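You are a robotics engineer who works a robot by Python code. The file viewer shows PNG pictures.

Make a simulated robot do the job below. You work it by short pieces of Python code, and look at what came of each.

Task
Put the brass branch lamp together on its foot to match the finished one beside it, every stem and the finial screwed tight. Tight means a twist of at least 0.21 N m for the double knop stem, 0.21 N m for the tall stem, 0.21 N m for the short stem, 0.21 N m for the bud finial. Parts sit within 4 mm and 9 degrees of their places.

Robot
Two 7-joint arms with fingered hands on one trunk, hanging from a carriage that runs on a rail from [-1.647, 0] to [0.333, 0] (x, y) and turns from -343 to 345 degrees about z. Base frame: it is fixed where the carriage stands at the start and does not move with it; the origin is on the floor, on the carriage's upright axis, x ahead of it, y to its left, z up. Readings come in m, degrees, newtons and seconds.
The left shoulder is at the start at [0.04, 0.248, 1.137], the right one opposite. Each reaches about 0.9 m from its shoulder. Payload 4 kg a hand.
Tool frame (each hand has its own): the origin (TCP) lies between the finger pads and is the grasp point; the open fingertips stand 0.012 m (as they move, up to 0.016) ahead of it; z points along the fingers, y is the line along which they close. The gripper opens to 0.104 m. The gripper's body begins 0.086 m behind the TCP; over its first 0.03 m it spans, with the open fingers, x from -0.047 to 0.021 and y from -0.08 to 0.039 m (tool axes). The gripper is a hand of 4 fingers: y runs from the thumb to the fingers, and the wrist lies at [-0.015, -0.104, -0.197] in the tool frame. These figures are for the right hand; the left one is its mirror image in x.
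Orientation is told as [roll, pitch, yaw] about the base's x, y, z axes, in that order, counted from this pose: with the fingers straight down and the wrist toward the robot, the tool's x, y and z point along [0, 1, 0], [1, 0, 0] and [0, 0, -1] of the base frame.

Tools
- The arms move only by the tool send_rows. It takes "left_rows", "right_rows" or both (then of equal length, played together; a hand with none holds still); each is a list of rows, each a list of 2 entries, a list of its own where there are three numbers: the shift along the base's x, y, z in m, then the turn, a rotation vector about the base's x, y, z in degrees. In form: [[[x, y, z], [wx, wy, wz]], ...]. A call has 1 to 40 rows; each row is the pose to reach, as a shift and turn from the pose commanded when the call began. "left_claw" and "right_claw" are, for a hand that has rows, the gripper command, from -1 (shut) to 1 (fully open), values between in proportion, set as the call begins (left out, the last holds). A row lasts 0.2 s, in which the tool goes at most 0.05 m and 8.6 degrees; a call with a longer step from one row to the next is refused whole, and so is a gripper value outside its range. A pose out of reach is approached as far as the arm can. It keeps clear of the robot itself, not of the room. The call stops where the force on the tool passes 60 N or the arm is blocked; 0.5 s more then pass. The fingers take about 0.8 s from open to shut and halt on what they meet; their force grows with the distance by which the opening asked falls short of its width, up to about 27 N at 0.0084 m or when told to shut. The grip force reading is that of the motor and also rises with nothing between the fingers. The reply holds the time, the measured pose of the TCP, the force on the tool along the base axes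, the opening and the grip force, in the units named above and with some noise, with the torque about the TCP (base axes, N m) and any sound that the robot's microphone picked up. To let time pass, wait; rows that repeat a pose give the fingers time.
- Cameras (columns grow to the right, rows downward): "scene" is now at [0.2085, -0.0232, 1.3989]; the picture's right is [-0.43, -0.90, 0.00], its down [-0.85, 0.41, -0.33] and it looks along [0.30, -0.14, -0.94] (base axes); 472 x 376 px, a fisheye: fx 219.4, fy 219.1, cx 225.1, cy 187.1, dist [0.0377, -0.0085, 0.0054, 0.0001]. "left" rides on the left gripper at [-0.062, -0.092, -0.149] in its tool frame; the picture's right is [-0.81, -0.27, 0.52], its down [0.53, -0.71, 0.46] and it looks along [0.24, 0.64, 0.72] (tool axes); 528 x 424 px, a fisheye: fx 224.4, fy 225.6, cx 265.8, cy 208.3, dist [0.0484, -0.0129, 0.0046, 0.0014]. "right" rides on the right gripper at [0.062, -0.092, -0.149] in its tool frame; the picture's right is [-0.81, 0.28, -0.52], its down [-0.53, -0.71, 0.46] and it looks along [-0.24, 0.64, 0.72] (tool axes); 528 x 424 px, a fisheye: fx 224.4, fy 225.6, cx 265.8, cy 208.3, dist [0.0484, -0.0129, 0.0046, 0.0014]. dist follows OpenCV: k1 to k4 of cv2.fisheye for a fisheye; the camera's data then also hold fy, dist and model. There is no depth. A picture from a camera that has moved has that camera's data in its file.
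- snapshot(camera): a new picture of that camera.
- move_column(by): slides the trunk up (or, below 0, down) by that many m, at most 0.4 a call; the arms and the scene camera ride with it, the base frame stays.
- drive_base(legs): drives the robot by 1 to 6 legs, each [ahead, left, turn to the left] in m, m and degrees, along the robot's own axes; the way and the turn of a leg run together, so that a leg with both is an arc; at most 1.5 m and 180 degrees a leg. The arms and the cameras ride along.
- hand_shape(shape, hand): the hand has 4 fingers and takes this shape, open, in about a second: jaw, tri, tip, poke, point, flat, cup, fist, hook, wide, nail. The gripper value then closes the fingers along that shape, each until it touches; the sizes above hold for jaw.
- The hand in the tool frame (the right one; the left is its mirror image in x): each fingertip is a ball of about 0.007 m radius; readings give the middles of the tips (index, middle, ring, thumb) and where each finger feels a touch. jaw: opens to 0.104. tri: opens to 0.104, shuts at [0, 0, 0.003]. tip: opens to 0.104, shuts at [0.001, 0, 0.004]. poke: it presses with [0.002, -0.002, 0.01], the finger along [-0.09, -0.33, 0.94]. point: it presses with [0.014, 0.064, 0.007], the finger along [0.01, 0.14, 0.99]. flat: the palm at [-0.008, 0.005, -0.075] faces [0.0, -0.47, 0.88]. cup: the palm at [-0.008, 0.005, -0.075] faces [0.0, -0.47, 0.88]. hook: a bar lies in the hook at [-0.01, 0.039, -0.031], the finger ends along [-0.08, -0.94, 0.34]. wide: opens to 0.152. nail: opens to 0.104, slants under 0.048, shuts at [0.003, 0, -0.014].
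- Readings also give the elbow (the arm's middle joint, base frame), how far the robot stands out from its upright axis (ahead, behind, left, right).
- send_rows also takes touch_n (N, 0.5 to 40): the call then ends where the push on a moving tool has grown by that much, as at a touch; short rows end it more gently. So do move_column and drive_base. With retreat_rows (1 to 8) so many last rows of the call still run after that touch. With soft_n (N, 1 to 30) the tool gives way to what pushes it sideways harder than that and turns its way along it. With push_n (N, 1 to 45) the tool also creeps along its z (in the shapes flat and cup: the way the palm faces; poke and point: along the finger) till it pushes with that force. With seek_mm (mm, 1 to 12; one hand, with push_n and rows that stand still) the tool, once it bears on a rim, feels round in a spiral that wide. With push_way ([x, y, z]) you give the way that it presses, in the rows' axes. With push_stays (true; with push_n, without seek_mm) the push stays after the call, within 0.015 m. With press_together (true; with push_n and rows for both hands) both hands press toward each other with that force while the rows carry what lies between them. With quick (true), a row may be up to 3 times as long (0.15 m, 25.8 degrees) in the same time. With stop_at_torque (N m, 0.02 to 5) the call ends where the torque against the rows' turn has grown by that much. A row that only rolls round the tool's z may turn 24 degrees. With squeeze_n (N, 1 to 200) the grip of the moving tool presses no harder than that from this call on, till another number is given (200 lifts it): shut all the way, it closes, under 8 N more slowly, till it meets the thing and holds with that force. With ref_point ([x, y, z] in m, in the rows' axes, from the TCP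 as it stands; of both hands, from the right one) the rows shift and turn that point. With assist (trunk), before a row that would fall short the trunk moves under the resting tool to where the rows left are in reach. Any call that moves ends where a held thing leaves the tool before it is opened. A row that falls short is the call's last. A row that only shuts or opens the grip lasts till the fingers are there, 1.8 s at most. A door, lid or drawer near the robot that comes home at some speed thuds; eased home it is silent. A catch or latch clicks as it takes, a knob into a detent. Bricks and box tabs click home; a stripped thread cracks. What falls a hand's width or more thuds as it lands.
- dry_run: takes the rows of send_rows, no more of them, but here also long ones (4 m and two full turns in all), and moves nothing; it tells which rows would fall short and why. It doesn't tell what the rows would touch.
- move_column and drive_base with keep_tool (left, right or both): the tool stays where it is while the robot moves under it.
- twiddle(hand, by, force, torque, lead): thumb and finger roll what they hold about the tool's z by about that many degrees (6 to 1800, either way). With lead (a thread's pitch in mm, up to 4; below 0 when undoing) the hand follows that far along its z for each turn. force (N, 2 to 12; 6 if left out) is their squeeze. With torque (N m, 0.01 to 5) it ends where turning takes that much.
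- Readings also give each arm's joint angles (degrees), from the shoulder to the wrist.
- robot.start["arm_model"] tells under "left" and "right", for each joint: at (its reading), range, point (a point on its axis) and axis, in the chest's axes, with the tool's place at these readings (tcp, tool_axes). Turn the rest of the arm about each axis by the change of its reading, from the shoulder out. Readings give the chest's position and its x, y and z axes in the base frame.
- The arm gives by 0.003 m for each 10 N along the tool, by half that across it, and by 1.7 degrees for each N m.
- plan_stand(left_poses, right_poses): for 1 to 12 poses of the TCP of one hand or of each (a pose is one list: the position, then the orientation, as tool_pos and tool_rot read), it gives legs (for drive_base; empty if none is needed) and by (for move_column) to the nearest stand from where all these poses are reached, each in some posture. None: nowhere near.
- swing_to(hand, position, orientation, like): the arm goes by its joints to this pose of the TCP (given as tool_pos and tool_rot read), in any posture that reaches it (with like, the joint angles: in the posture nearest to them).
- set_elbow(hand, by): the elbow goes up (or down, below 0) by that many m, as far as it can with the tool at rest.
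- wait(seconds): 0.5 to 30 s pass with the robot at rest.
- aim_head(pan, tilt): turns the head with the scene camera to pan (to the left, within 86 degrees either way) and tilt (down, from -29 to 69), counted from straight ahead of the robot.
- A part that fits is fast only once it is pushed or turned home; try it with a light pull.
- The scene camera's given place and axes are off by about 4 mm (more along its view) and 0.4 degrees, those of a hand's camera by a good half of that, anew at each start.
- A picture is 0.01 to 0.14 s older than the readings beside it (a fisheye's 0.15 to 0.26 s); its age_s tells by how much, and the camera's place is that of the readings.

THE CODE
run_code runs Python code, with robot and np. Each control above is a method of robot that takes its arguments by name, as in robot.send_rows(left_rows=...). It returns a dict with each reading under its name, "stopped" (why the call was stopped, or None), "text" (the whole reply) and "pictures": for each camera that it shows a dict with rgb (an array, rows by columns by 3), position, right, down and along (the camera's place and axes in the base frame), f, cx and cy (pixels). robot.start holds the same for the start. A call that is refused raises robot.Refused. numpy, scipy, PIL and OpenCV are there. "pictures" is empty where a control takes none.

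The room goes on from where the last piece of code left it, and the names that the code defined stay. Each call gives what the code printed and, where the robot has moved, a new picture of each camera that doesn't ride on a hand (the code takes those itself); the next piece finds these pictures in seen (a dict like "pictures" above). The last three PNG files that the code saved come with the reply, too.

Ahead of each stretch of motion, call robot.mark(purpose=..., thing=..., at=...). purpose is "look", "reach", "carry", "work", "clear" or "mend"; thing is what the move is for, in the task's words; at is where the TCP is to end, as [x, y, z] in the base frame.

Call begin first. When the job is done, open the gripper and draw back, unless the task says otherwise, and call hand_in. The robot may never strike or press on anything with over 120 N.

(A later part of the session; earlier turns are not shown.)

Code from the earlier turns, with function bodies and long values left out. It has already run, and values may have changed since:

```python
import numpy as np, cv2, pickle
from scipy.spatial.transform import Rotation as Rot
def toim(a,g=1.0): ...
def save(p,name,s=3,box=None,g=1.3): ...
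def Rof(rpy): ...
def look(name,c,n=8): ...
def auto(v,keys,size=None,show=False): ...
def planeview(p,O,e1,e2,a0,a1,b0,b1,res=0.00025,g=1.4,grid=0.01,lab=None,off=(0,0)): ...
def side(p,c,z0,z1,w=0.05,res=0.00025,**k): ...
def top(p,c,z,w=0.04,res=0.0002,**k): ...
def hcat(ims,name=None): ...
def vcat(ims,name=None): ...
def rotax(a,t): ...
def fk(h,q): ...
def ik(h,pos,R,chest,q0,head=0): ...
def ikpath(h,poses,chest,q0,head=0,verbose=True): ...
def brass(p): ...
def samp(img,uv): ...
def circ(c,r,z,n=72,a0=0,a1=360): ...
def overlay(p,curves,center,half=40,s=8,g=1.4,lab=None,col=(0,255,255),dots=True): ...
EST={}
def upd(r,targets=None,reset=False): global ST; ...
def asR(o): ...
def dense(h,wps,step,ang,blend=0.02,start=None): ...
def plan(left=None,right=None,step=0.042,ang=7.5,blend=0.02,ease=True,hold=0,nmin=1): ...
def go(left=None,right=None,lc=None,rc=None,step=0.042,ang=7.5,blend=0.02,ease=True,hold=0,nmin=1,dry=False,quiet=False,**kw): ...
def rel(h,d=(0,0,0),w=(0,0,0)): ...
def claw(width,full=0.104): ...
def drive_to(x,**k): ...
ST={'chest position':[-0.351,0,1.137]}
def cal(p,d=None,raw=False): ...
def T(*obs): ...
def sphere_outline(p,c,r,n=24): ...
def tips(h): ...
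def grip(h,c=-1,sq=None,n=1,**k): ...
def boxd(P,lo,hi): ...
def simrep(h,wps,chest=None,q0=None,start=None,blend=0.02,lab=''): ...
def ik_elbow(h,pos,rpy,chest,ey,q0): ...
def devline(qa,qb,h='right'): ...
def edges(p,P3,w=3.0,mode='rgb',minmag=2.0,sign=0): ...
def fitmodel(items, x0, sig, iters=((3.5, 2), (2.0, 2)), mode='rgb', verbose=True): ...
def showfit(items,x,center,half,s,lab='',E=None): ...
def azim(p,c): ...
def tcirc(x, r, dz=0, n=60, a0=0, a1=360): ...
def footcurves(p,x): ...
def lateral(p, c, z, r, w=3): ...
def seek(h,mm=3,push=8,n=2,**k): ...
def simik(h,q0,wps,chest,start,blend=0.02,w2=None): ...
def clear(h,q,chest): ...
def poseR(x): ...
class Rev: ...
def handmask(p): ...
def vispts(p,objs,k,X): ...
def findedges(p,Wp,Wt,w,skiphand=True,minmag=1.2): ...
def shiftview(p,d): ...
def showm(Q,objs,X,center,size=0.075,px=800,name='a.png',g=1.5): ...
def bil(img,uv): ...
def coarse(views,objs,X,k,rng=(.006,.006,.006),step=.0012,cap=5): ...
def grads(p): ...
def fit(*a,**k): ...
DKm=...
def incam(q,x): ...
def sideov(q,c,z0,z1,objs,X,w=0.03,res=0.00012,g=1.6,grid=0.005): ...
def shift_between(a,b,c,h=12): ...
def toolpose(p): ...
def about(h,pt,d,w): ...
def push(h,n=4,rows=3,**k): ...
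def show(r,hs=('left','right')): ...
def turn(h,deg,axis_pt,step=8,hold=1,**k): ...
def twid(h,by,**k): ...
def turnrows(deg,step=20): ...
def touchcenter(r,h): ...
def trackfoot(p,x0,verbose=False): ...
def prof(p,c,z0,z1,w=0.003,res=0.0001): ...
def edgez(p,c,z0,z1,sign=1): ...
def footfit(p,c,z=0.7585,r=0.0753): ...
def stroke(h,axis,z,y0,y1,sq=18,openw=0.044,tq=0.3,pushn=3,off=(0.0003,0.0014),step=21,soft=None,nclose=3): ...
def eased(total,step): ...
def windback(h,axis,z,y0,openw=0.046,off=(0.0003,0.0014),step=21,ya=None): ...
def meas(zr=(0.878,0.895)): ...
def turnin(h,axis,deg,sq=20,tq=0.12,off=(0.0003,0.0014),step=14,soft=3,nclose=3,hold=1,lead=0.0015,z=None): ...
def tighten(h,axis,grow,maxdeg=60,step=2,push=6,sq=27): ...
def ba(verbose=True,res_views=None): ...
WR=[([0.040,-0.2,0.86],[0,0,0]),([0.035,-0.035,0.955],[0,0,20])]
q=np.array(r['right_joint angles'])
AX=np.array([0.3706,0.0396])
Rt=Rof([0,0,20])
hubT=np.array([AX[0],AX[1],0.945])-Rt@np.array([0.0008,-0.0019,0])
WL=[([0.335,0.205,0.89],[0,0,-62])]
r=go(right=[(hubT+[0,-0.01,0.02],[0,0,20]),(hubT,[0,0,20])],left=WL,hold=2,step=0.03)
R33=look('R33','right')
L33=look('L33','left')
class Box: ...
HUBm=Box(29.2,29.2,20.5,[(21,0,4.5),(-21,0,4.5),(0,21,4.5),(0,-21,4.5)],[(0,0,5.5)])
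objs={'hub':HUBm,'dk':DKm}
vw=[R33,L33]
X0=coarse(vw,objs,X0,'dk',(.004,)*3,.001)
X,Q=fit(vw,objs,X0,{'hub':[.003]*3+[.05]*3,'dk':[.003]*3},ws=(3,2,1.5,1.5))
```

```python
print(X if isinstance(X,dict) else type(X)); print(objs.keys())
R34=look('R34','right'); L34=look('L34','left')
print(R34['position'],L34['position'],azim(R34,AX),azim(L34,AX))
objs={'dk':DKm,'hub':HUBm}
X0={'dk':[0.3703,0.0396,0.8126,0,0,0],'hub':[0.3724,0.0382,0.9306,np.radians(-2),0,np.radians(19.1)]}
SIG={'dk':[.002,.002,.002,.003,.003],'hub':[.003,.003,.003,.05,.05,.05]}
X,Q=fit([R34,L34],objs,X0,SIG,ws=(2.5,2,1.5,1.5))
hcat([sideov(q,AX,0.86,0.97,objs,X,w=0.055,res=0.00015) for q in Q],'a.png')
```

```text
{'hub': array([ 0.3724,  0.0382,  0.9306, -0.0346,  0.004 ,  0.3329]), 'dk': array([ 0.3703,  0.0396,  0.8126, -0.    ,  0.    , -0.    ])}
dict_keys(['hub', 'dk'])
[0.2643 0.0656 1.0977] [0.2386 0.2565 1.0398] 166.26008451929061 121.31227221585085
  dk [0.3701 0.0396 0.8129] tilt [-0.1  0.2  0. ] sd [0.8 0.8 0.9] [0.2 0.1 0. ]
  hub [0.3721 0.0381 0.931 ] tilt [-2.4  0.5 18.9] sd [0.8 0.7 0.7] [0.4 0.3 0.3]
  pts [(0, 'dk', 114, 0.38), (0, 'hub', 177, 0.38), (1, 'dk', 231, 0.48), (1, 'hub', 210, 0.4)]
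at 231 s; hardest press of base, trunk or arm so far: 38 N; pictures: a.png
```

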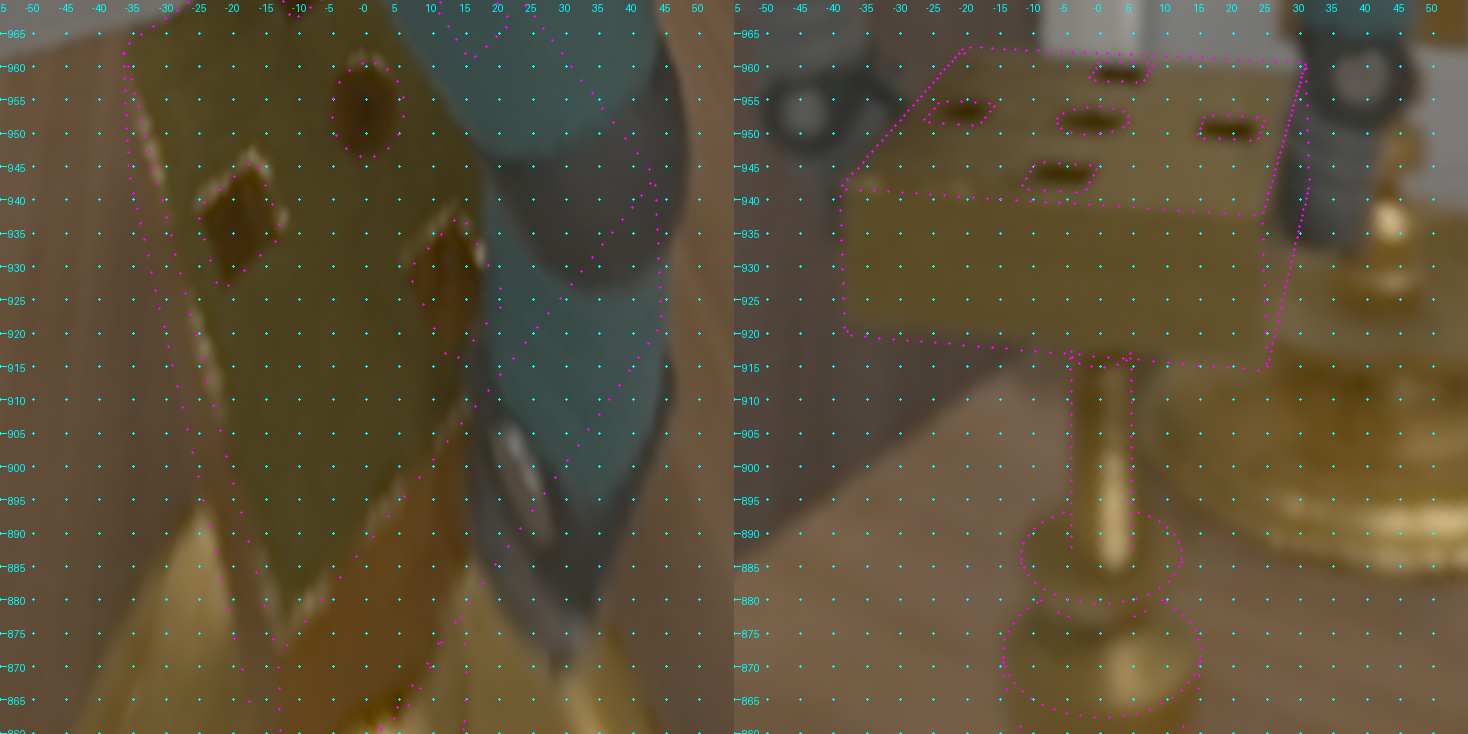

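```python
hb=np.array([0.3722,0.0381,0.9308])
robot.mark(purpose='carry',thing='square hub',at=[0.371,0.041,0.901])
p1=about('right',hb,np.array([-0.002,0.0015,-0.007]),[2.2,-0.3,1.0])
p2=(p1[0]+[0,0,-0.041],p1[1])
r=go(right=[p1,p2],step=0.006,blend=0.002,touch_n=5)
print(r['right_tool_pos'],r['stopped'])
```

```text
t 233.4 stopped: stopped in row 10 (right hand): the force on the tool changed by as much as was asked; the commanded pose now lies on the row's line, as far along as the tool got chest [-0.2077, 0.0005, 1.4113]
  right [0.3705, 0.0402, 0.9023] [1.7, -1.0, 20.8] F [0.5, 0.4, -3.9] T [-0.04, 0.02, 0.01] w 0.0462 g 24.1 tri q [30.3, 3.2, -49.2, 68.4, 9.4, -52.1, 27.8] elb [0.0143, -0.2469, 1.1393]
  > right_touch: [[0.0075, 0.0264, 0.004], [-0.0098, 0.0265, 0.0037], -, [-0.0003, -0.031, 0.0037]]
  > right joints allow a turn about the tool's z of: [50.0, -70.0]
  > stopped in row 10 (right hand): the force on the tool changed by as much as was asked; the commanded pose now lies on the row's line, as far along as the tool got
[0.3705, 0.0402, 0.9023] stopped in row 10 (right hand): the force on the tool changed by as much as was asked; the commanded pose now lies on the row's line, as far along as the tool got
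at 233 s; hardest press of base, trunk or arm so far: 38 N; pictures: scene
```

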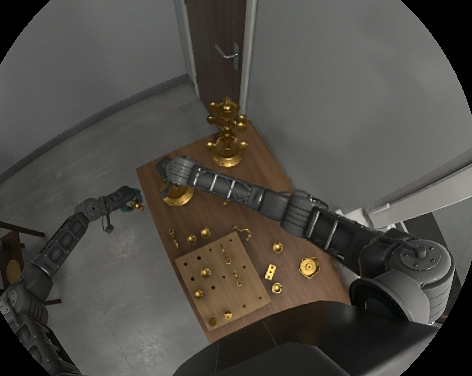

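```python
R35=look('R35','right'); L35=look('L35','left')
X0={'dk':[0.3703,0.0396,0.8126,0,0,0],'hub':[0.3703,0.0396,0.8865,0,0,np.radians(20)]}
X,Q=fit([R35,L35],objs,X0,SIG,ws=(3,2,1.5,1.5))
hcat([sideov(q,AX,0.82,0.93,objs,X,w=0.055,res=0.00015) for q in Q],'a.png')
```

```text
dk [0.3709 0.0387 0.8107] tilt [ 0.1 -0.  -0. ] sd [0.8 0.8 0.9] [0.1 0.2 0. ]
  hub [0.3708 0.0395 0.8863] tilt [ 2.  -0.6 21.9] sd [0.8 0.8 0.7] [0.3 0.3 0.3]
  pts [(0, 'dk', 67, 0.33), (0, 'hub', 174, 0.33), (1, 'dk', 147, 0.43), (1, 'hub', 251, 0.35)]
at 233 s; hardest press of base, trunk or arm so far: 38 N; pictures: a.png
```

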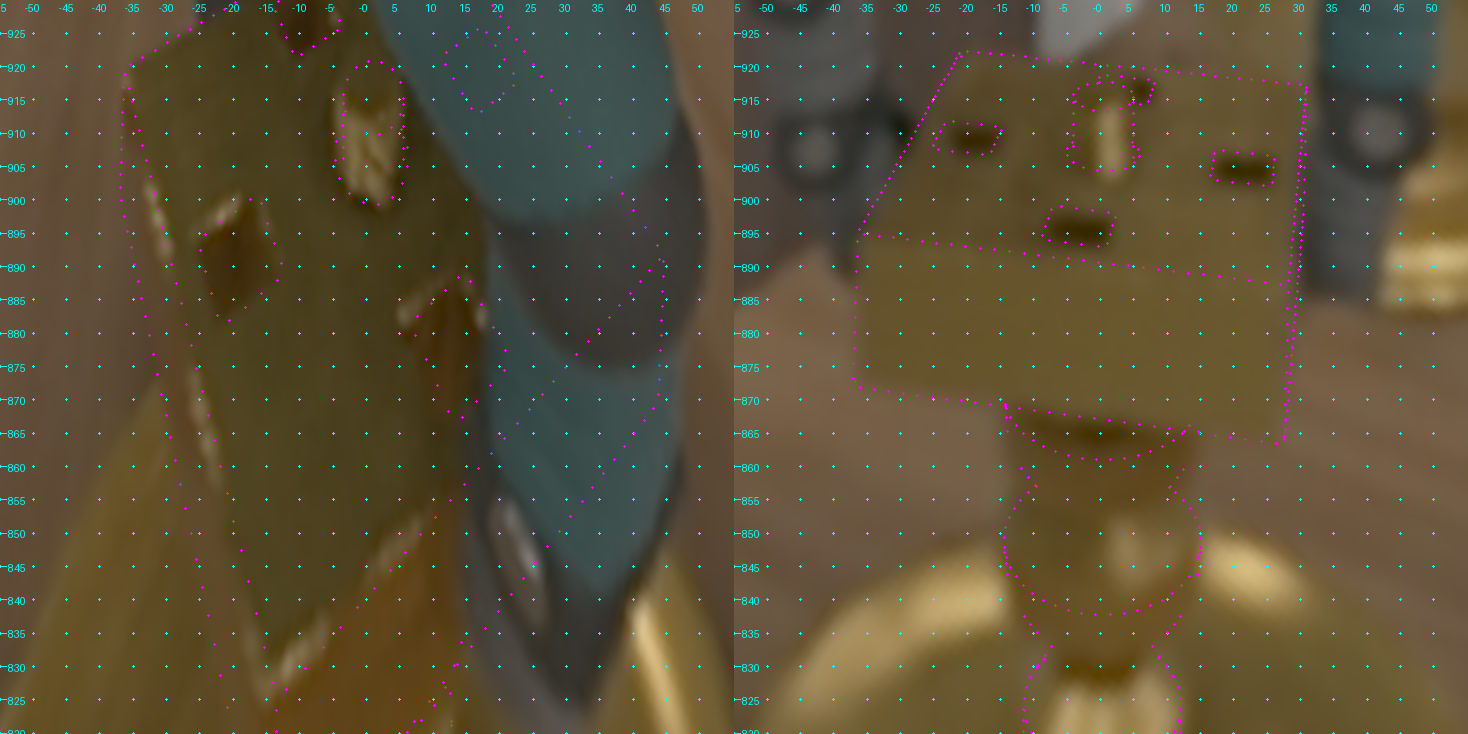

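```python
ch=np.array(ST['chest position'])
def sweep(h,q0,pos,yaws,chest,lab=''):
    p,R,_,_=fk(h,np.array(q0)); q=q0; start=(p+chest,R)
    for y in yaws:
        o=simik(h,q,[(pos,[0,0,y])],chest,start); q=o[-1][0]; p,R,_,_=fk(h,q); start=(p+chest,R)
        print(lab,y,np.round(q),np.round(o[-1][1],3),np.round(clear(h,q,chest),3))
    return q
q=sweep('left',ST['left_joint angles'],[0.3705,0.0396,0.985],[0,40,75,40,0,-40,-80,-125],ch,'now')
def elbow_z(h,q0,chest,dz):
    q=np.array(q0,float); p0,R0,pts,ax=fk(h,q); z0=pts[3][2]
    for i in range(400):
        p,R,pts,ax=fk(h,q); J=np.vstack([np.cross(ax,p-pts).T,ax.T]); n=np.linalg.svd(J)[2][-1]
        g=(fk(h,q+n*0.1)[2][3][2]-pts[3][2])/0.1; e=z0+dz-pts[3][2]
        if abs(e)<0.001 or abs(g)<1e-4: break
        q=q+n*np.sign(g*e)*0.5
        p,R,pts,ax=fk(h,q); er=np.concatenate([p0-p,Rot.from_matrix(R0@R.T).as_rotvec()]); q+=np.degrees(np.linalg.pinv(J)@er)
    return q
for dz in(-0.08,-0.12,-0.15):
    q=elbow_z('left',ST['left_joint angles'],ch,dz); print(dz,np.round(q),np.round(fk('left',q)[2][3]+ch,3))
    sweep('left',q,[0.3705,0.0396,0.985],[0,75,0,-60,-125],ch,str(dz))
```

```text
now 0 [ 63.  25. -92.  88.  28. -66.  79.] [0.107 0.356 1.273] [0.448 0.292 0.207]
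now 40 [ 60.  12. -86.  77.  26. -92. 108.] [0.113 0.287 1.251] [0.377 0.292 0.146]
now 75 [  59.   -1.  -78.   56.   29. -106.  128.] [0.112 0.213 1.248] [0.336 0.292 0.097]
now 40 [ 60.  12. -86.  77.  26. -92. 108.] [0.113 0.287 1.251] [0.377 0.292 0.146]
now 0 [ 63.  25. -92.  88.  28. -66.  79.] [0.107 0.356 1.273] [0.448 0.292 0.207]
now -40 [ 71.  30. -99.  86.  54. -37.  32.] [0.109 0.387 1.308] [0.511 0.292 0.247]
now -80 [ 68.  26. -92.  69. 104. -44. -50.] [0.114 0.364 1.296] [0.538 0.292 0.255]
now -125 [  68.    6.  -87.   33.  114.  -80. -105.] [0.136 0.251 1.293] [0.51  0.292 0.222]
-0.08 [ 36.  42. -59.  76.  83. -44. -48.] [-0.004  0.447  1.211]
-0.08 0 [ 35.  16. -54.  88.   8. -74.  53.] [0.03  0.316 1.161] [0.448 0.267 0.207]
-0.08 75 [  41.  -11.  -43.   56.  -15. -108.  109.] [0.057 0.167 1.19 ] [0.336 0.279 0.097]
-0.08 0 [ 35.  16. -54.  88.   8. -74.  53.] [0.03  0.316 1.161] [0.448 0.267 0.207]
-0.08 -60 [ 45.  25. -59.  79.  62. -54. -21.] [0.06  0.362 1.208] [0.531 0.292 0.255]
-0.08 -125 [  61.    4.  -61.   33.   89.  -87. -104.] [0.124 0.243 1.267] [0.51  0.292 0.222]
-0.12 [ 25.  35. -40.  76.  72. -53. -51.] [-0.028  0.419  1.171]
-0.12 0 [ 25.   7. -39.  88.  -2. -75.  40.] [-0.009  0.269  1.127] [0.448 0.222 0.207]
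-0.12 75 [  36.  -18.  -28.   56.  -33. -105.  102.] [0.033 0.134 1.181] [0.336 0.266 0.097]
-0.12 0 [ 25.   7. -39.  88.  -2. -75.  40.] [-0.009  0.269  1.127] [0.448 0.222 0.207]
-0.12 -60 [ 36.  18. -43.  79.  52. -63. -27.] [0.035 0.328 1.169] [0.531 0.279 0.255]
-0.12 -125 [  58.    2.  -49.   33.   77.  -90. -104.] [0.118 0.234 1.256] [0.51  0.292 0.222]
-0.15 [ 19.  27. -24.  76.  61. -62. -55.] [-0.044  0.383  1.141]
-0.15 0 [ 19.  -3. -27.  88. -11. -73.  29.] [-0.039  0.218  1.113] [0.448 0.178 0.207]
-0.15 75 [  33.  -25.  -17.   56.  -47. -101.   97.] [0.016 0.106 1.183] [0.336 0.258 0.097]
-0.15 0 [ 18.  -3. -27.  88. -11. -73.  29.] [-0.039  0.217  1.113] [0.448 0.178 0.207]
-0.15 -60 [ 30.  10. -30.  79.  43. -70. -34.] [0.015 0.289 1.144] [0.531 0.249 0.255]
-0.15 -125 [  56.   -1.  -38.   33.   66.  -93. -105.] [0.113 0.225 1.248] [0.51  0.292 0.222]
at 233 s; hardest press of base, trunk or arm so far: 38 N; pictures: none, as the robot has not moved
```

```python
robot.mark(purpose='clear',thing='square hub',at=[0.30,-0.085,0.885])
grip('right',claw(0.072))
pr=EST['right'][0]
WR=[(pr+[0,0,0.03],[0,0,20]),([0.335,-0.04,0.935],[0,0,12]),([0.295,-0.09,0.885],[0,0,5])]
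simrep('right',WR)
WL=[([0.335,0.19,0.99],[0,0,-45]),([0.3705,0.10,1.01],[0,0,10]),([0.3705,0.0396,1.003],[0,0,68])]
simrep('left',WL)
go(left=WL,right=WR,dry=True,hold=2)
```

```text
t 234.6 stopped: None chest [-0.2076, 0.0005, 1.4113]
  right [0.3703, 0.0402, 0.9022] [1.8, -1.1, 20.8] F [0.7, -0.2, -0.8] T [0.0, -0.03, 0.0] w 0.0734 g 0.1 tri q [30.2, 3.3, -49.2, 68.5, 9.4, -52.0, 27.9] elb [0.0143, -0.2469, 1.1393]
  > right_mean force: [0.14, 0.0, -0.65]
  > right joints allow a turn about the tool's z of: [50.0, -70.0]
  tips [[0.0091, 0.0428, 0.004], [-0.0082, 0.0434, 0.004], [-0.0257, -0.0072, -0.0566], [-0.0002, -0.0439, 0.0027]]
 right clr wall/table/lamp [0.034 0.192 0.113] end elbow [-0.078 -0.339  1.112] q [ 13.  20. -43.  94.  -1. -61.  43.] margin j2 26
 left clr wall/table/lamp [0.341 0.224 0.117] end elbow [0.126 0.236 1.27 ] q [  64.    3.  -86.   63.   37. -104.  128.] margin j6 11
21 rows: every row is in reach
left fingertips at the last pose, as now bent (base frame): [[0.385, 0.053, 0.999], [0.368, 0.06, 0.999], [0.346, 0.046, 1.068], [0.364, 0.023, 1.0]]
right fingertips at the last pose, as now bent (base frame): [[0.337, -0.077, 0.881], [0.339, -0.094, 0.881], [0.29, -0.116, 0.941], [0.251, -0.094, 0.882]]
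at 235 s; hardest press of base, trunk or arm so far: 38 N; pictures: scene
```

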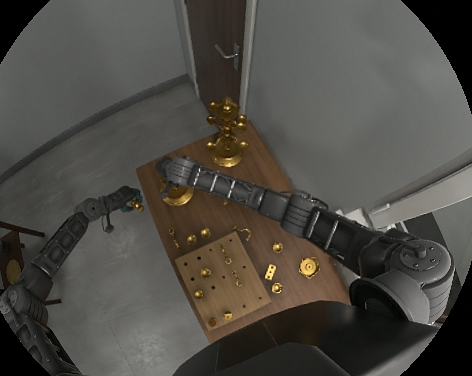

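```python
for pos in([0.295,-0.09,0.885],[0.32,-0.085,0.885],[0.34,-0.09,0.89]):
  for yw in(-15,5,20,35):
    R=Rof([0,0,yw]); cam=np.array(pos)+R@np.array([0.062,-0.092,-0.149]); al=R@np.array([-0.24,0.64,0.72]); d=np.array([0.3705,0.0396,0.925])-cam
    simrep('right',[(pr+[0,0,0.03],[0,0,20]),(pos,[0,0,yw])],lab='%s %d az %.0f off %.0f dist %.3f'%(pos,yw,np.degrees(np.arctan2(-d[1],-d[0])),np.degrees(np.arccos(al@d/np.linalg.norm(d))),np.linalg.norm(d)))
```

```text
[0.295, -0.09, 0.885] -15 az -163 off 41 dist 0.190 right clr wall/table/lamp [0.067 0.189 0.124] end elbow [-0.083 -0.3    1.101] q [ 11.  13. -41.  92. -15. -72.  60.] margin j2 26
[0.295, -0.09, 0.885] 5 az -156 off 35 dist 0.218 right clr wall/table/lamp [0.034 0.192 0.117] end elbow [-0.078 -0.339  1.112] q [ 13.  20. -43.  94.  -1. -61.  43.] margin j2 26
[0.295, -0.09, 0.885] 20 az -151 off 31 dist 0.237 right clr wall/table/lamp [0.008 0.192 0.1  ] end elbow [-0.066 -0.365  1.125] q [ 15.  25. -46.  94.  12. -54.  28.] margin j2 26
[0.295, -0.09, 0.885] 35 az -145 off 27 dist 0.253 right clr wall/table/lamp [-0.013  0.192  0.079] end elbow [-0.049 -0.386  1.141] q [ 20.  29. -49.  92.  28. -48.  10.] margin j2 26
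[0.32, -0.085, 0.885] -15 az -162 off 40 dist 0.170 right clr wall/table/lamp [0.077 0.192 0.124] end elbow [-0.063 -0.288  1.105] q [ 15.  11. -41.  87. -14. -70.  60.] margin j2 26
[0.32, -0.085, 0.885] 5 az -154 off 34 dist 0.197 right clr wall/table/lamp [0.046 0.192 0.102] end elbow [-0.059 -0.327  1.114] q [ 16.  18. -43.  89.   0. -60.  42.] margin j2 26
[0.32, -0.085, 0.885] 20 az -148 off 30 dist 0.216 right clr wall/table/lamp [0.021 0.192 0.081] end elbow [-0.048 -0.352  1.127] q [ 19.  23. -46.  89.  14. -53.  26.] margin j2 26
[0.32, -0.085, 0.885] 35 az -142 off 27 dist 0.232 right clr wall/table/lamp [0.002 0.192 0.057] end elbow [-0.031 -0.371  1.142] q [ 23.  26. -49.  87.  30. -48.   8.] margin j2 26
[0.34, -0.09, 0.89] -15 az -156 off 41 dist 0.161 right clr wall/table/lamp [0.083 0.197 0.106] end elbow [-0.048 -0.286  1.11 ] q [ 17.  10. -40.  84. -12. -70.  58.] margin j2 26
[0.34, -0.09, 0.89] 5 az -149 off 36 dist 0.187 right clr wall/table/lamp [0.05  0.197 0.083] end elbow [-0.045 -0.323  1.119] q [ 19.  17. -42.  86.   2. -59.  40.] margin j2 26
[0.34, -0.09, 0.89] 20 az -143 off 32 dist 0.207 right clr wall/table/lamp [0.025 0.197 0.061] end elbow [-0.035 -0.348  1.131] q [ 21.  22. -45.  86.  16. -53.  24.] margin j2 26
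[0.34, -0.09, 0.89] 35 az -137 off 28 dist 0.224 right clr wall/table/lamp [0.007 0.197 0.037] end elbow [-0.019 -0.366  1.146] q [ 25.  25. -48.  83.  32. -48.   5.] margin j2 26
at 235 s; hardest press of base, trunk or arm so far: 38 N; pictures: none, as the robot has not moved
```

```python
WR=[(pr+[0,0,0.03],[0,0,20]),([0.335,-0.035,0.935],[0,0,8]),([0.302,-0.09,0.875],[0,0,-8])]
simrep('right',WR)
WL=[([0.335,0.195,0.99],[0,0,-45]),([0.3705,0.11,1.01],[0,0,5]),([0.3705,0.0396,1.003],[0,0,66])]
robot.mark(purpose='carry',thing='tall stem',at=[0.3705,0.0396,1.003])
r=go(left=WL,right=WR,hold=2)
R36=look('R36','right'); L36=look('L36','left')
hcat([save(R36,None,s=1.5) if False else toim(R36['rgb'],1.4).resize((792,636)),toim(L36['rgb'],1.4).resize((792,636))],'a.png')
```

```text
right clr wall/table/lamp [0.063 0.182 0.122] end elbow [-0.078 -0.31   1.104] q [ 12.  15. -42.  90. -10. -66.  55.] margin j2 26
t 238.9 stopped: None chest [-0.2077, 0.0005, 1.4115]
  left [0.3708, 0.0402, 1.0043] [0.1, -0.1, 65.8] F [-0.5, 0.9, -2.9] T [0.0, -0.01, -0.04] w 0.0212 g 24.3 tri q [64.5, 4.8, -87.1, 65.1, 37.3, -103.3, 127.1] elb [0.1294, 0.2411, 1.2718]
  right [0.3025, -0.0896, 0.8741] [0.3, 0.2, -7.6] F [0.1, 0.5, 0.6] T [-0.01, 0.02, 0.01] w 0.0731 g 0.1 tri q [12.6, 14.4, -42.2, 89.5, -9.8, -65.4, 54.1] elb [-0.0785, -0.309, 1.1064]
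  > left_mean force: [-0.32, -0.11, -2.84]
  > left_touch: [[-0.0053, 0.0138, 0.0026], [0.0072, 0.0143, 0.0034], -, [0.0005, -0.0144, 0.0034]]
  > right_mean force: [0.14, -0.32, 0.17]
  > left joints allow a turn about the tool's z of: [120.0, -40.0]
  > right joints allow a turn about the tool's z of: [60.0, -160.0]
at 239 s; hardest press of base, trunk or arm so far: 38 N; pictures: scene, a.png
```

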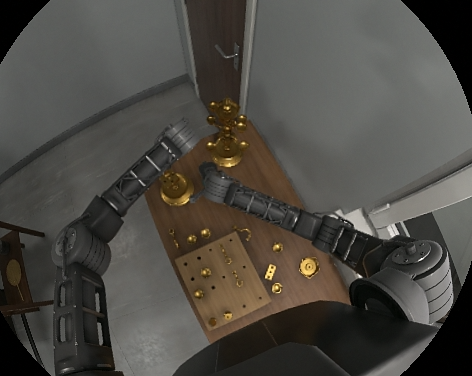

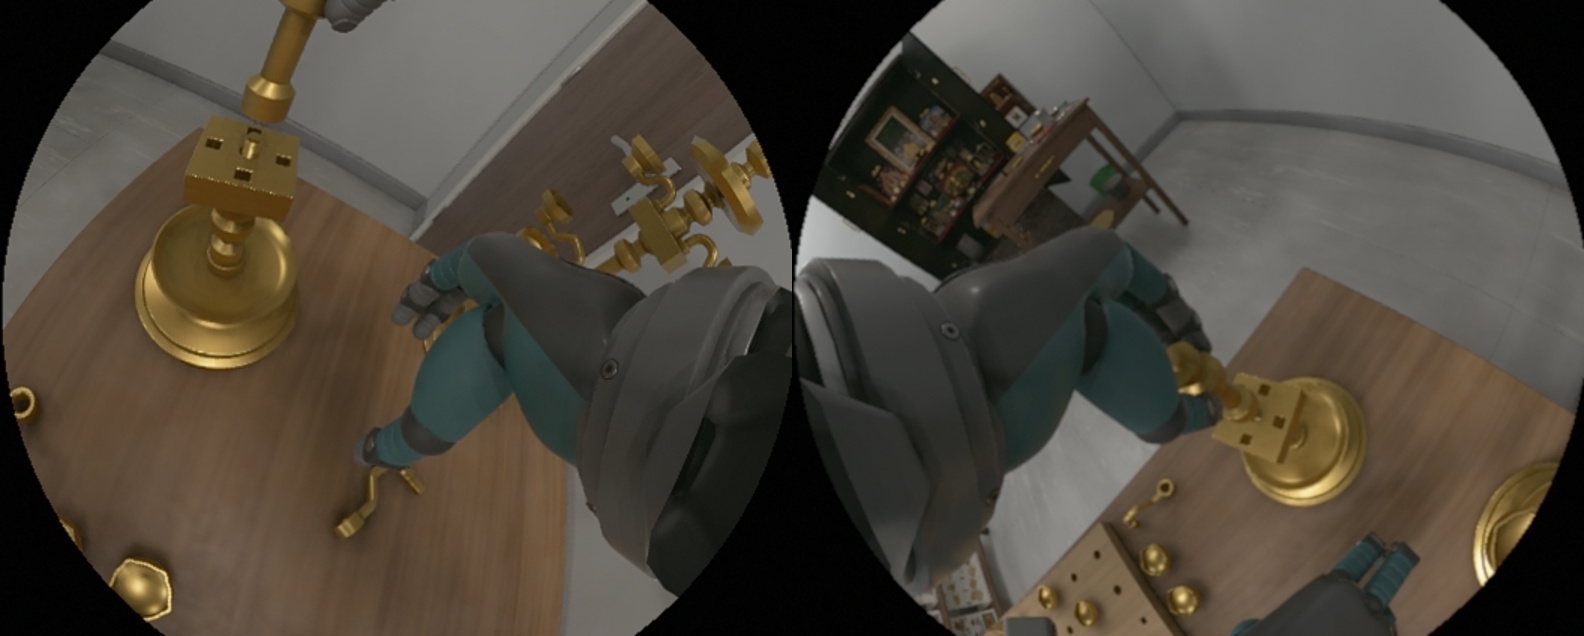

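```python
print(DKm.pr*1e3,DKm.cr*1e3)
print(azim(R36,AX),azim(L36,AX))
hcat([side(q,AX,0.875,1.02,w=0.045,res=0.00015,grid=0.005,g=1.6) for q in (R36,L36)],'a.png')
```

```text
[[  0.   11.8]
 [ 13.3  11.8]
 [ 21.    7. ]
 [ 25.    7. ]
 [ 28.   11. ]
 [ 33.   14.3]
 [ 38.   14.8]
 [ 44.    9. ]
 [ 46.5   7.5]
 [ 49.   11. ]
 [ 54.   14.3]
 [ 60.   14.8]
 [ 66.5   7. ]
 [ 68.    7. ]
 [ 72.   12. ]
 [ 74.3  12. ]
 [ 74.3   4.5]
 [104.3   4.5]] [[  0.   11.8]
 [ 13.3  11.8]
 [ 38.   14.8]
 [ 60.   14.8]
 [ 74.3  12. ]
 [104.3   4.5]]
-159.48121567891323 -80.41245952519968
at 239 s; hardest press of base, trunk or arm so far: 38 N; pictures: a.png
```

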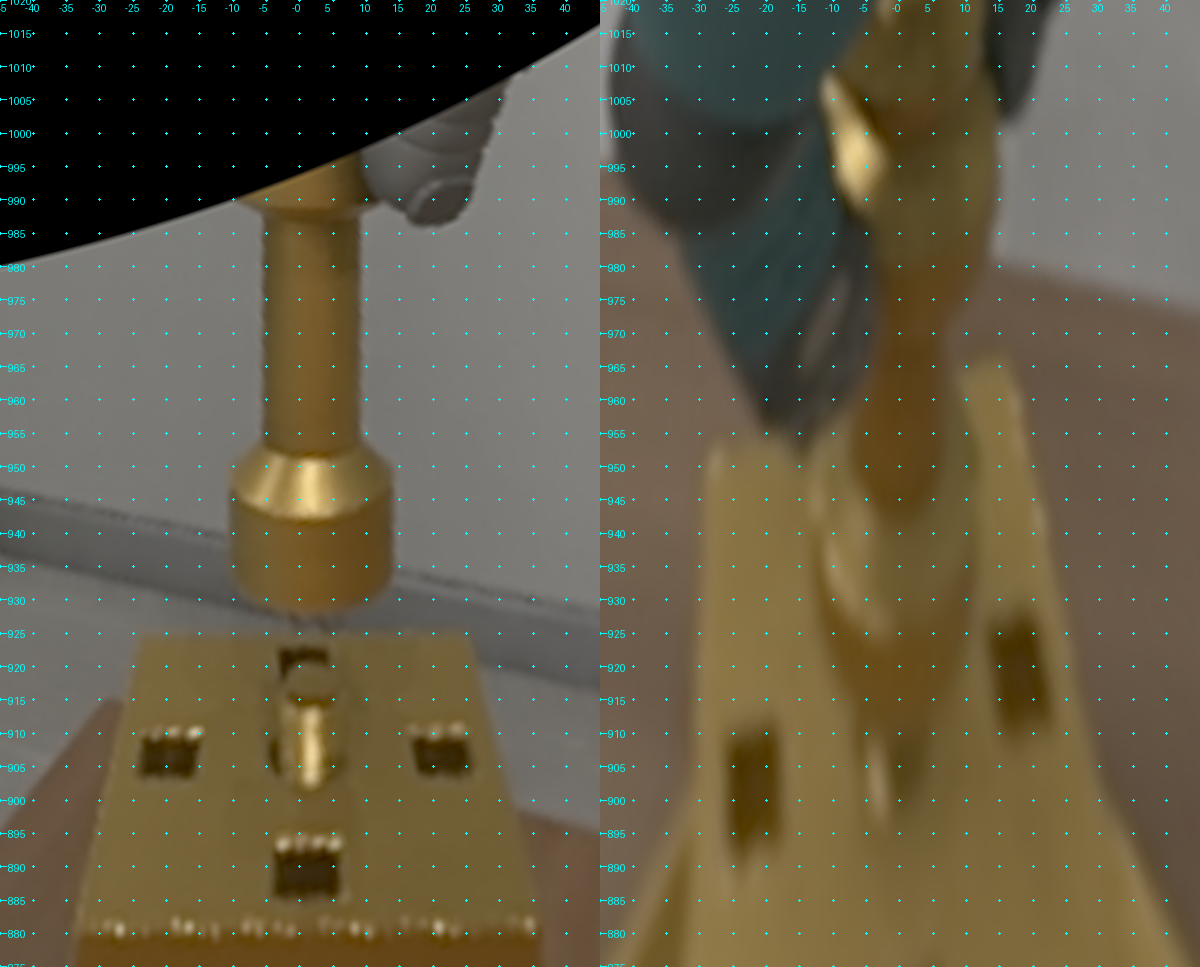

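```python
robot.mark(purpose='carry',thing='tall stem',at=[0.3708,0.040,0.982])
r=go(left=[rel('left',[0,0,-0.028])],step=0.005,touch_n=4)
R37=look('R37','right')
side(R37,AX,0.875,1.0,w=0.045,res=0.00015,grid=0.005,g=1.6).save('a.png')
```

```text
t 240.9 stopped: stopped in row 7 (left hand): the force on the tool changed by as much as was asked; the commanded pose now lies on the row's line, as far along as the tool got chest [-0.2076, 0.0005, 1.4114]
  left [0.37, 0.0393, 0.9806] [0.1, -0.1, 65.7] F [-0.4, -0.6, -1.6] T [-0.03, -0.01, 0.02] w 0.0206 g 23.8 tri q [62.7, 3.5, -87.7, 61.9, 35.9, -100.9, 127.0] elb [0.1239, 0.2367, 1.2599]
  > left_touch: [[-0.0077, 0.0138, 0.0027], [0.007, 0.0142, 0.0037], -, [0.0013, -0.0151, 0.0031]]
  > left joints allow a turn about the tool's z of: [110.0, -40.0]
  > stopped in row 7 (left hand): the force on the tool changed by as much as was asked; the commanded pose now lies on the row's line, as far along as the tool got
at 241 s; hardest press of base, trunk or arm so far: 38 N; pictures: scene, a.png
```

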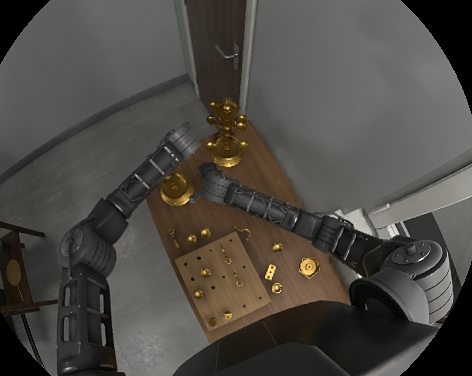

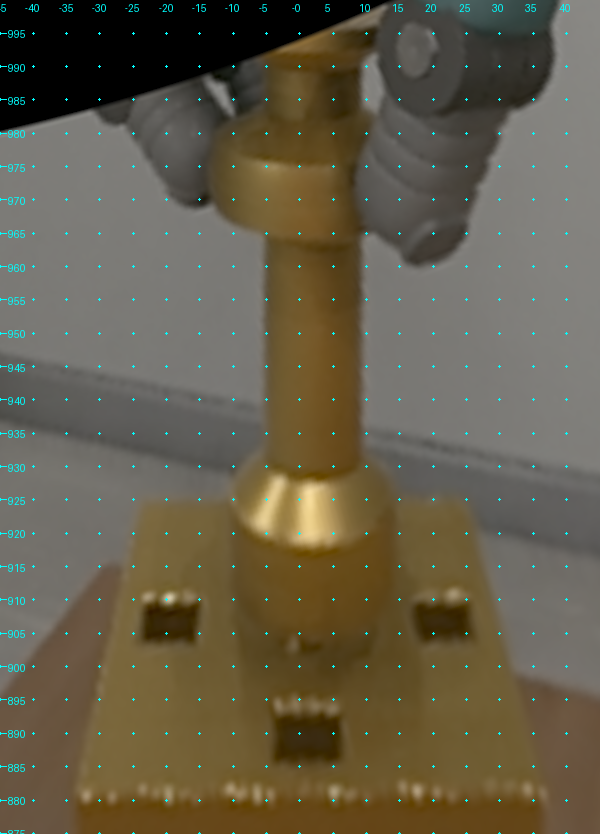

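```python
rows=[[[0,0,0],[0,0,-8.0*(i+1)]] for i in range(24)]
print(robot.dry_run(left_rows=rows)['text'])
```

```text
every row is in reach
left fingertips at the last pose, as now bent (base frame): [[0.354, 0.033, 0.977], [0.367, 0.022, 0.976], [0.393, 0.029, 1.045], [0.384, 0.055, 0.977]]
at 241 s; hardest press of base, trunk or arm so far: 38 N; pictures: scene
```

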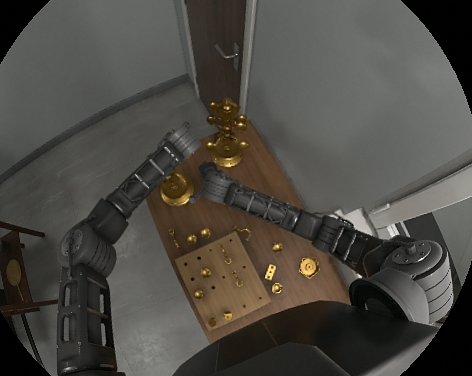

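```python
robot.mark(purpose='work',thing='tall stem',at=[0.3703,0.0396,0.979])
AXs=np.array([0.3703,0.0397])
r=turn('left',-180,AXs,step=10,push_n=6,stop_at_torque=0.13)
R38=look('R38','right'); L38=look('L38','left')
hcat([side(q,AX,0.875,1.0,w=0.045,res=0.00015,grid=0.005,g=1.6) for q in (R38,L38)],'a.png')
```

```text
t 245.4 stopped: None chest [-0.2079, 0.0004, 1.4115]
  left [0.3714, 0.0395, 0.9788] [0.1, -0.3, -114.2] F [-4.0, -1.1, 2.4] T [-0.06, 0.06, 0.01] w 0.0208 g 23.8 tri q [67.2, 13.2, -87.0, 44.6, 114.9, -70.6, -93.5] elb [0.1331, 0.2908, 1.2874]
  > left_touch: [[-0.0069, 0.0143, 0.0039], [0.0073, 0.0129, 0.0039], -, [-0.0008, -0.0151, 0.0035]]
  > left joints allow a turn about the tool's z of: [20.0, -50.0]
at 245 s; hardest press of base, trunk or arm so far: 38 N; pictures: scene, a.png
```

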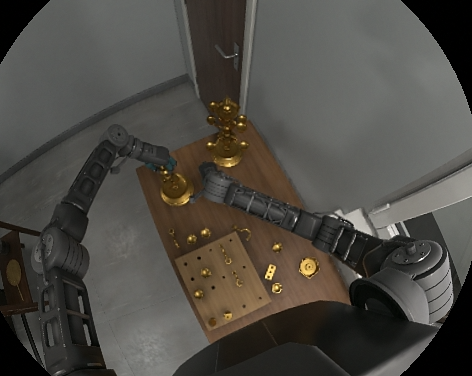

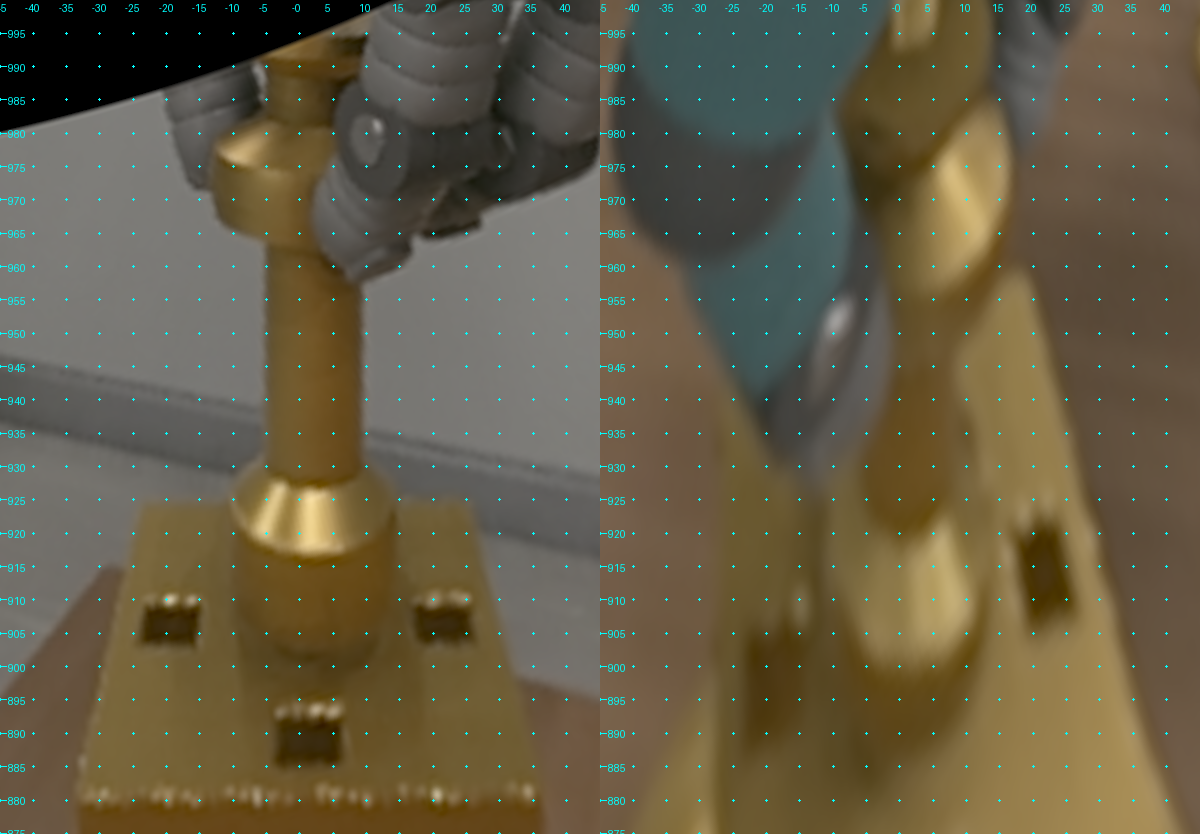

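```python
OFF=(0.0003,0.0004)
zt=0.9785
windback('left',AXs,zt,66,off=OFF)
r=turnin('left',AXs,-180,sq=20,tq=0.13,off=OFF,step=13,soft=None,z=zt)
zt-=0.00075
R39=look('R39','right')
hcat([side(q,AX,0.875,0.95,w=0.04,res=0.00012,grid=0.005,g=1.6) for q in (R38,R39)],'a.png')
```

```text
t 255.6 stopped: None chest [-0.2075, 0.0003, 1.4137]
  left [0.369, 0.0408, 0.977] [-0.3, 0.0, -113.5] F [-1.5, -1.9, -0.2] T [-0.07, 0.02, 0.01] w 0.0213 g 19.7 tri q [67.6, 13.2, -88.8, 44.7, 116.2, -69.6, -93.0] elb [0.1345, 0.2896, 1.2895]
  > left_touch: [[-0.0075, 0.0135, 0.0047], [0.0067, 0.0146, 0.0039], -, [0.0001, -0.0149, 0.0024]]
  > left joints allow a turn about the tool's z of: [20.0, -50.0]
at 256 s; hardest press of base, trunk or arm so far: 38 N; pictures: scene, a.png
```

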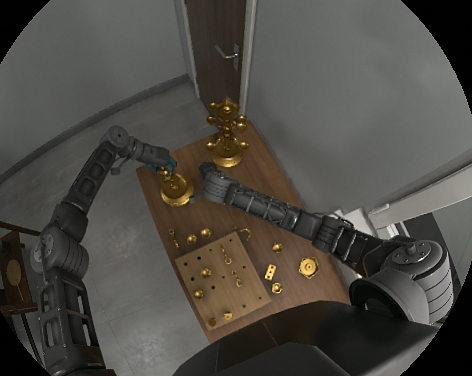

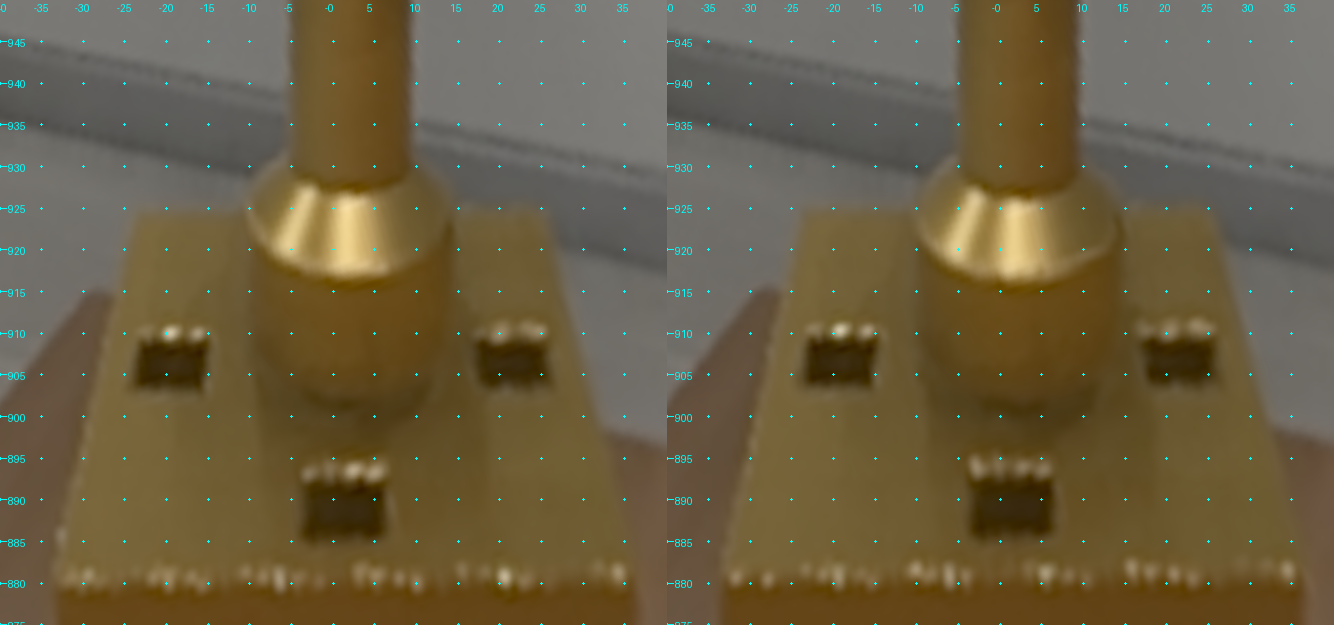

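```python
for i in range(7):
    r=windback('left',AXs,zt,66,off=OFF)
    if r['stopped']: break
    r=turnin('left',AXs,-180,sq=20,tq=0.13,off=OFF,step=13,soft=None,z=zt)
    if r['stopped']: break
    zt-=0.00075
R40=look('R40','right')
hcat([side(q,AX,0.875,0.95,w=0.04,res=0.00012,grid=0.005,g=1.6) for q in (R39,R40)],'a.png')
```

```text
t 264.7 stopped: None chest [-0.2074, -0.0002, 1.4118]
  left [0.3702, 0.0397, 0.9778] [0.4, 0.0, -114.4] F [-5.2, 0.3, 2.2] T [0.0, 0.03, -0.01] w 0.0196 g 19.3 tri q [68.1, 13.4, -90.2, 45.2, 117.6, -69.0, -94.1] elb [0.1356, 0.2891, 1.2931]
  > left_touch: [[-0.0076, 0.0127, 0.0043], [0.0072, 0.0133, 0.0041], -, [-0.0008, -0.015, 0.0039]]
  > left joints allow a turn about the tool's z of: [20.0, -50.0]
t 274.2 stopped: None chest [-0.2075, 0.0001, 1.416]
  left [0.3697, 0.0391, 0.9767] [0.2, -0.3, -113.9] F [-7.9, 0.9, 3.8] T [-0.01, 0.04, 0.05] w 0.0182 g 20.1 tri q [67.4, 12.9, -89.0, 44.3, 116.6, -69.3, -93.9] elb [0.1344, 0.2857, 1.2909]
  > left_touch: [[-0.0065, 0.0125, 0.0037], [0.0066, 0.0138, 0.0038], -, [-0.0013, -0.0159, 0.0035]]
  > left joints allow a turn about the tool's z of: [10.0, -50.0]
t 284.1 stopped: None chest [-0.2081, -0.0, 1.4133]
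  left [0.369, 0.0405, 0.9748] [-0.2, 0.4, -114.0] F [-5.0, 0.1, 2.1] T [-0.01, 0.03, 0.01] w 0.0217 g 20.6 tri q [67.3, 12.9, -88.5, 44.4, 115.5, -69.7, -93.4] elb [0.1324, 0.2865, 1.2877]
  > left_touch: [[-0.0072, 0.0132, 0.0028], [0.0074, 0.0141, 0.0041], -, [0.0, -0.0153, 0.0032]]
  > left joints allow a turn about the tool's z of: [10.0, -50.0]
t 293.6 stopped: None chest [-0.2085, 0.0, 1.4133]
  left [0.3688, 0.0398, 0.9743] [-0.1, -0.3, -114.4] F [-7.9, 1.0, 3.0] T [0.0, 0.02, 0.07] w 0.0189 g 19.7 tri q [67.0, 12.5, -87.8, 43.2, 115.7, -70.5, -94.6] elb [0.1306, 0.2846, 1.2903]
  > left_touch: [[-0.008, 0.0118, 0.0042], [0.007, 0.0143, 0.0037], -, [-0.001, -0.0151, 0.003]]
  > left joints allow a turn about the tool's z of: [10.0, -50.0]
t 303.4 stopped: None chest [-0.2081, -0.0002, 1.4162]
  left [0.3671, 0.0392, 0.9741] [0.0, 0.1, -113.9] F [-9.3, -1.8, 1.8] T [-0.06, 0.05, 0.04] w 0.0187 g 19.6 tri q [67.4, 12.7, -89.5, 43.9, 116.7, -69.1, -94.1] elb [0.1329, 0.2861, 1.2916]
  > left_touch: [[-0.0071, 0.0114, 0.0039], [0.006, 0.0129, 0.0033], -, [-0.001, -0.0162, 0.0027]]
  > left joints allow a turn about the tool's z of: [10.0, -50.0]
t 311.1 stopped: stopped in row 11 (left hand): the torque grew by the amount asked; the commanded pose is now the measured one chest [-0.2068, 0.0015, 1.4164]
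  left [0.369, 0.0412, 0.9725] [0.5, 0.2, -16.9] F [-1.5, 0.1, 0.1] T [0.03, -0.06, 0.09] w 0.0222 g 19.6 tri q [69.2, 27.5, -101.0, 87.7, 34.8, -49.8, 68.1] elb [0.1173, 0.3683, 1.304]
  > left_touch: [[-0.0061, 0.0137, 0.0028], [0.0085, 0.013, 0.0039], -, [-0.0034, -0.0134, 0.0029]]
  > left joints allow a turn about the tool's z of: [30.0, -120.0]
  > stopped in row 11 (left hand): the torque grew by the amount asked; the commanded pose is now the measured one
at 311 s; hardest press of base, trunk or arm so far: 38 N; pictures: scene, a.png
```

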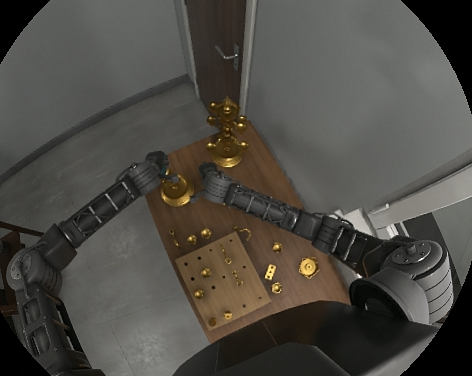

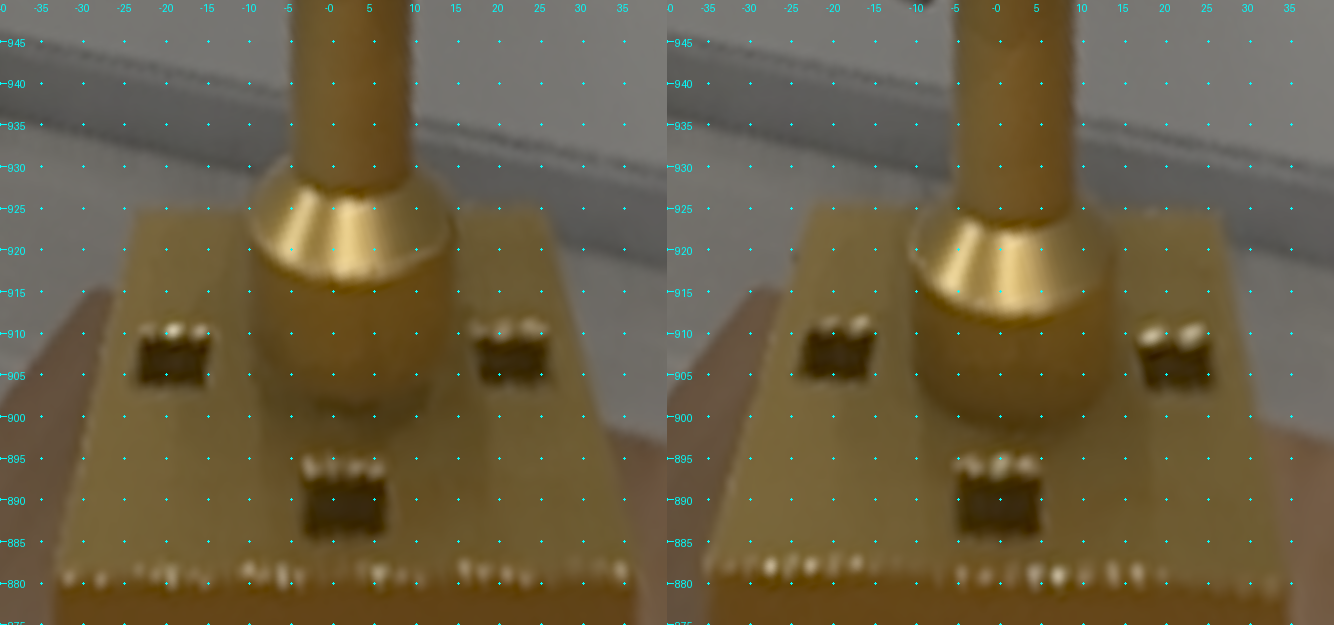

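```python
ax=(EST['left'][0]+EST['left'][1]@np.array([0.0003,0.0004,0]))[:2]; print(ax)
r=tighten('left',AXs,0.19,maxdeg=50,step=2)
tq=[]
for i in range(12):
    p=robot.snapshot(camera='right'); 
    if 'left_torque' in p: tq.append(p['left_torque'])
print(np.mean(tq,0) if tq else p.keys())
R41=look('R41','right')
hcat([side(q,AX,0.80,0.95,w=0.06,res=0.0002,grid=0.005,g=1.6) for q in (R40,R41)],'a.png')
```

```text
[0.3695 0.0414]
t 314.0 stopped: stopped in row 7 (left hand): the torque grew by the amount asked; the commanded pose is now the measured one chest [-0.2069, 0.0013, 1.4163]
  left [0.3703, 0.0403, 0.9723] [0.4, 0.2, -28.3] F [-2.3, 0.0, 1.2] T [0.0, -0.03, 0.29] w 0.0214 g 27.1 tri q [70.9, 28.8, -102.9, 86.8, 41.1, -41.1, 54.8] elb [0.1145, 0.3784, 1.3101]
  > left_touch: [[-0.0064, 0.0129, 0.0033], [0.0068, 0.0121, 0.0026], -, [-0.0007, -0.0159, 0.0024]]
  > left joints allow a turn about the tool's z of: [20.0, -130.0]
  > stopped in row 7 (left hand): the torque grew by the amount asked; the commanded pose is now the measured one
dict_keys(['stopped', 'text', 'taken', 'pictures'])
at 314 s; hardest press of base, trunk or arm so far: 38 N; pictures: scene, a.png
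```

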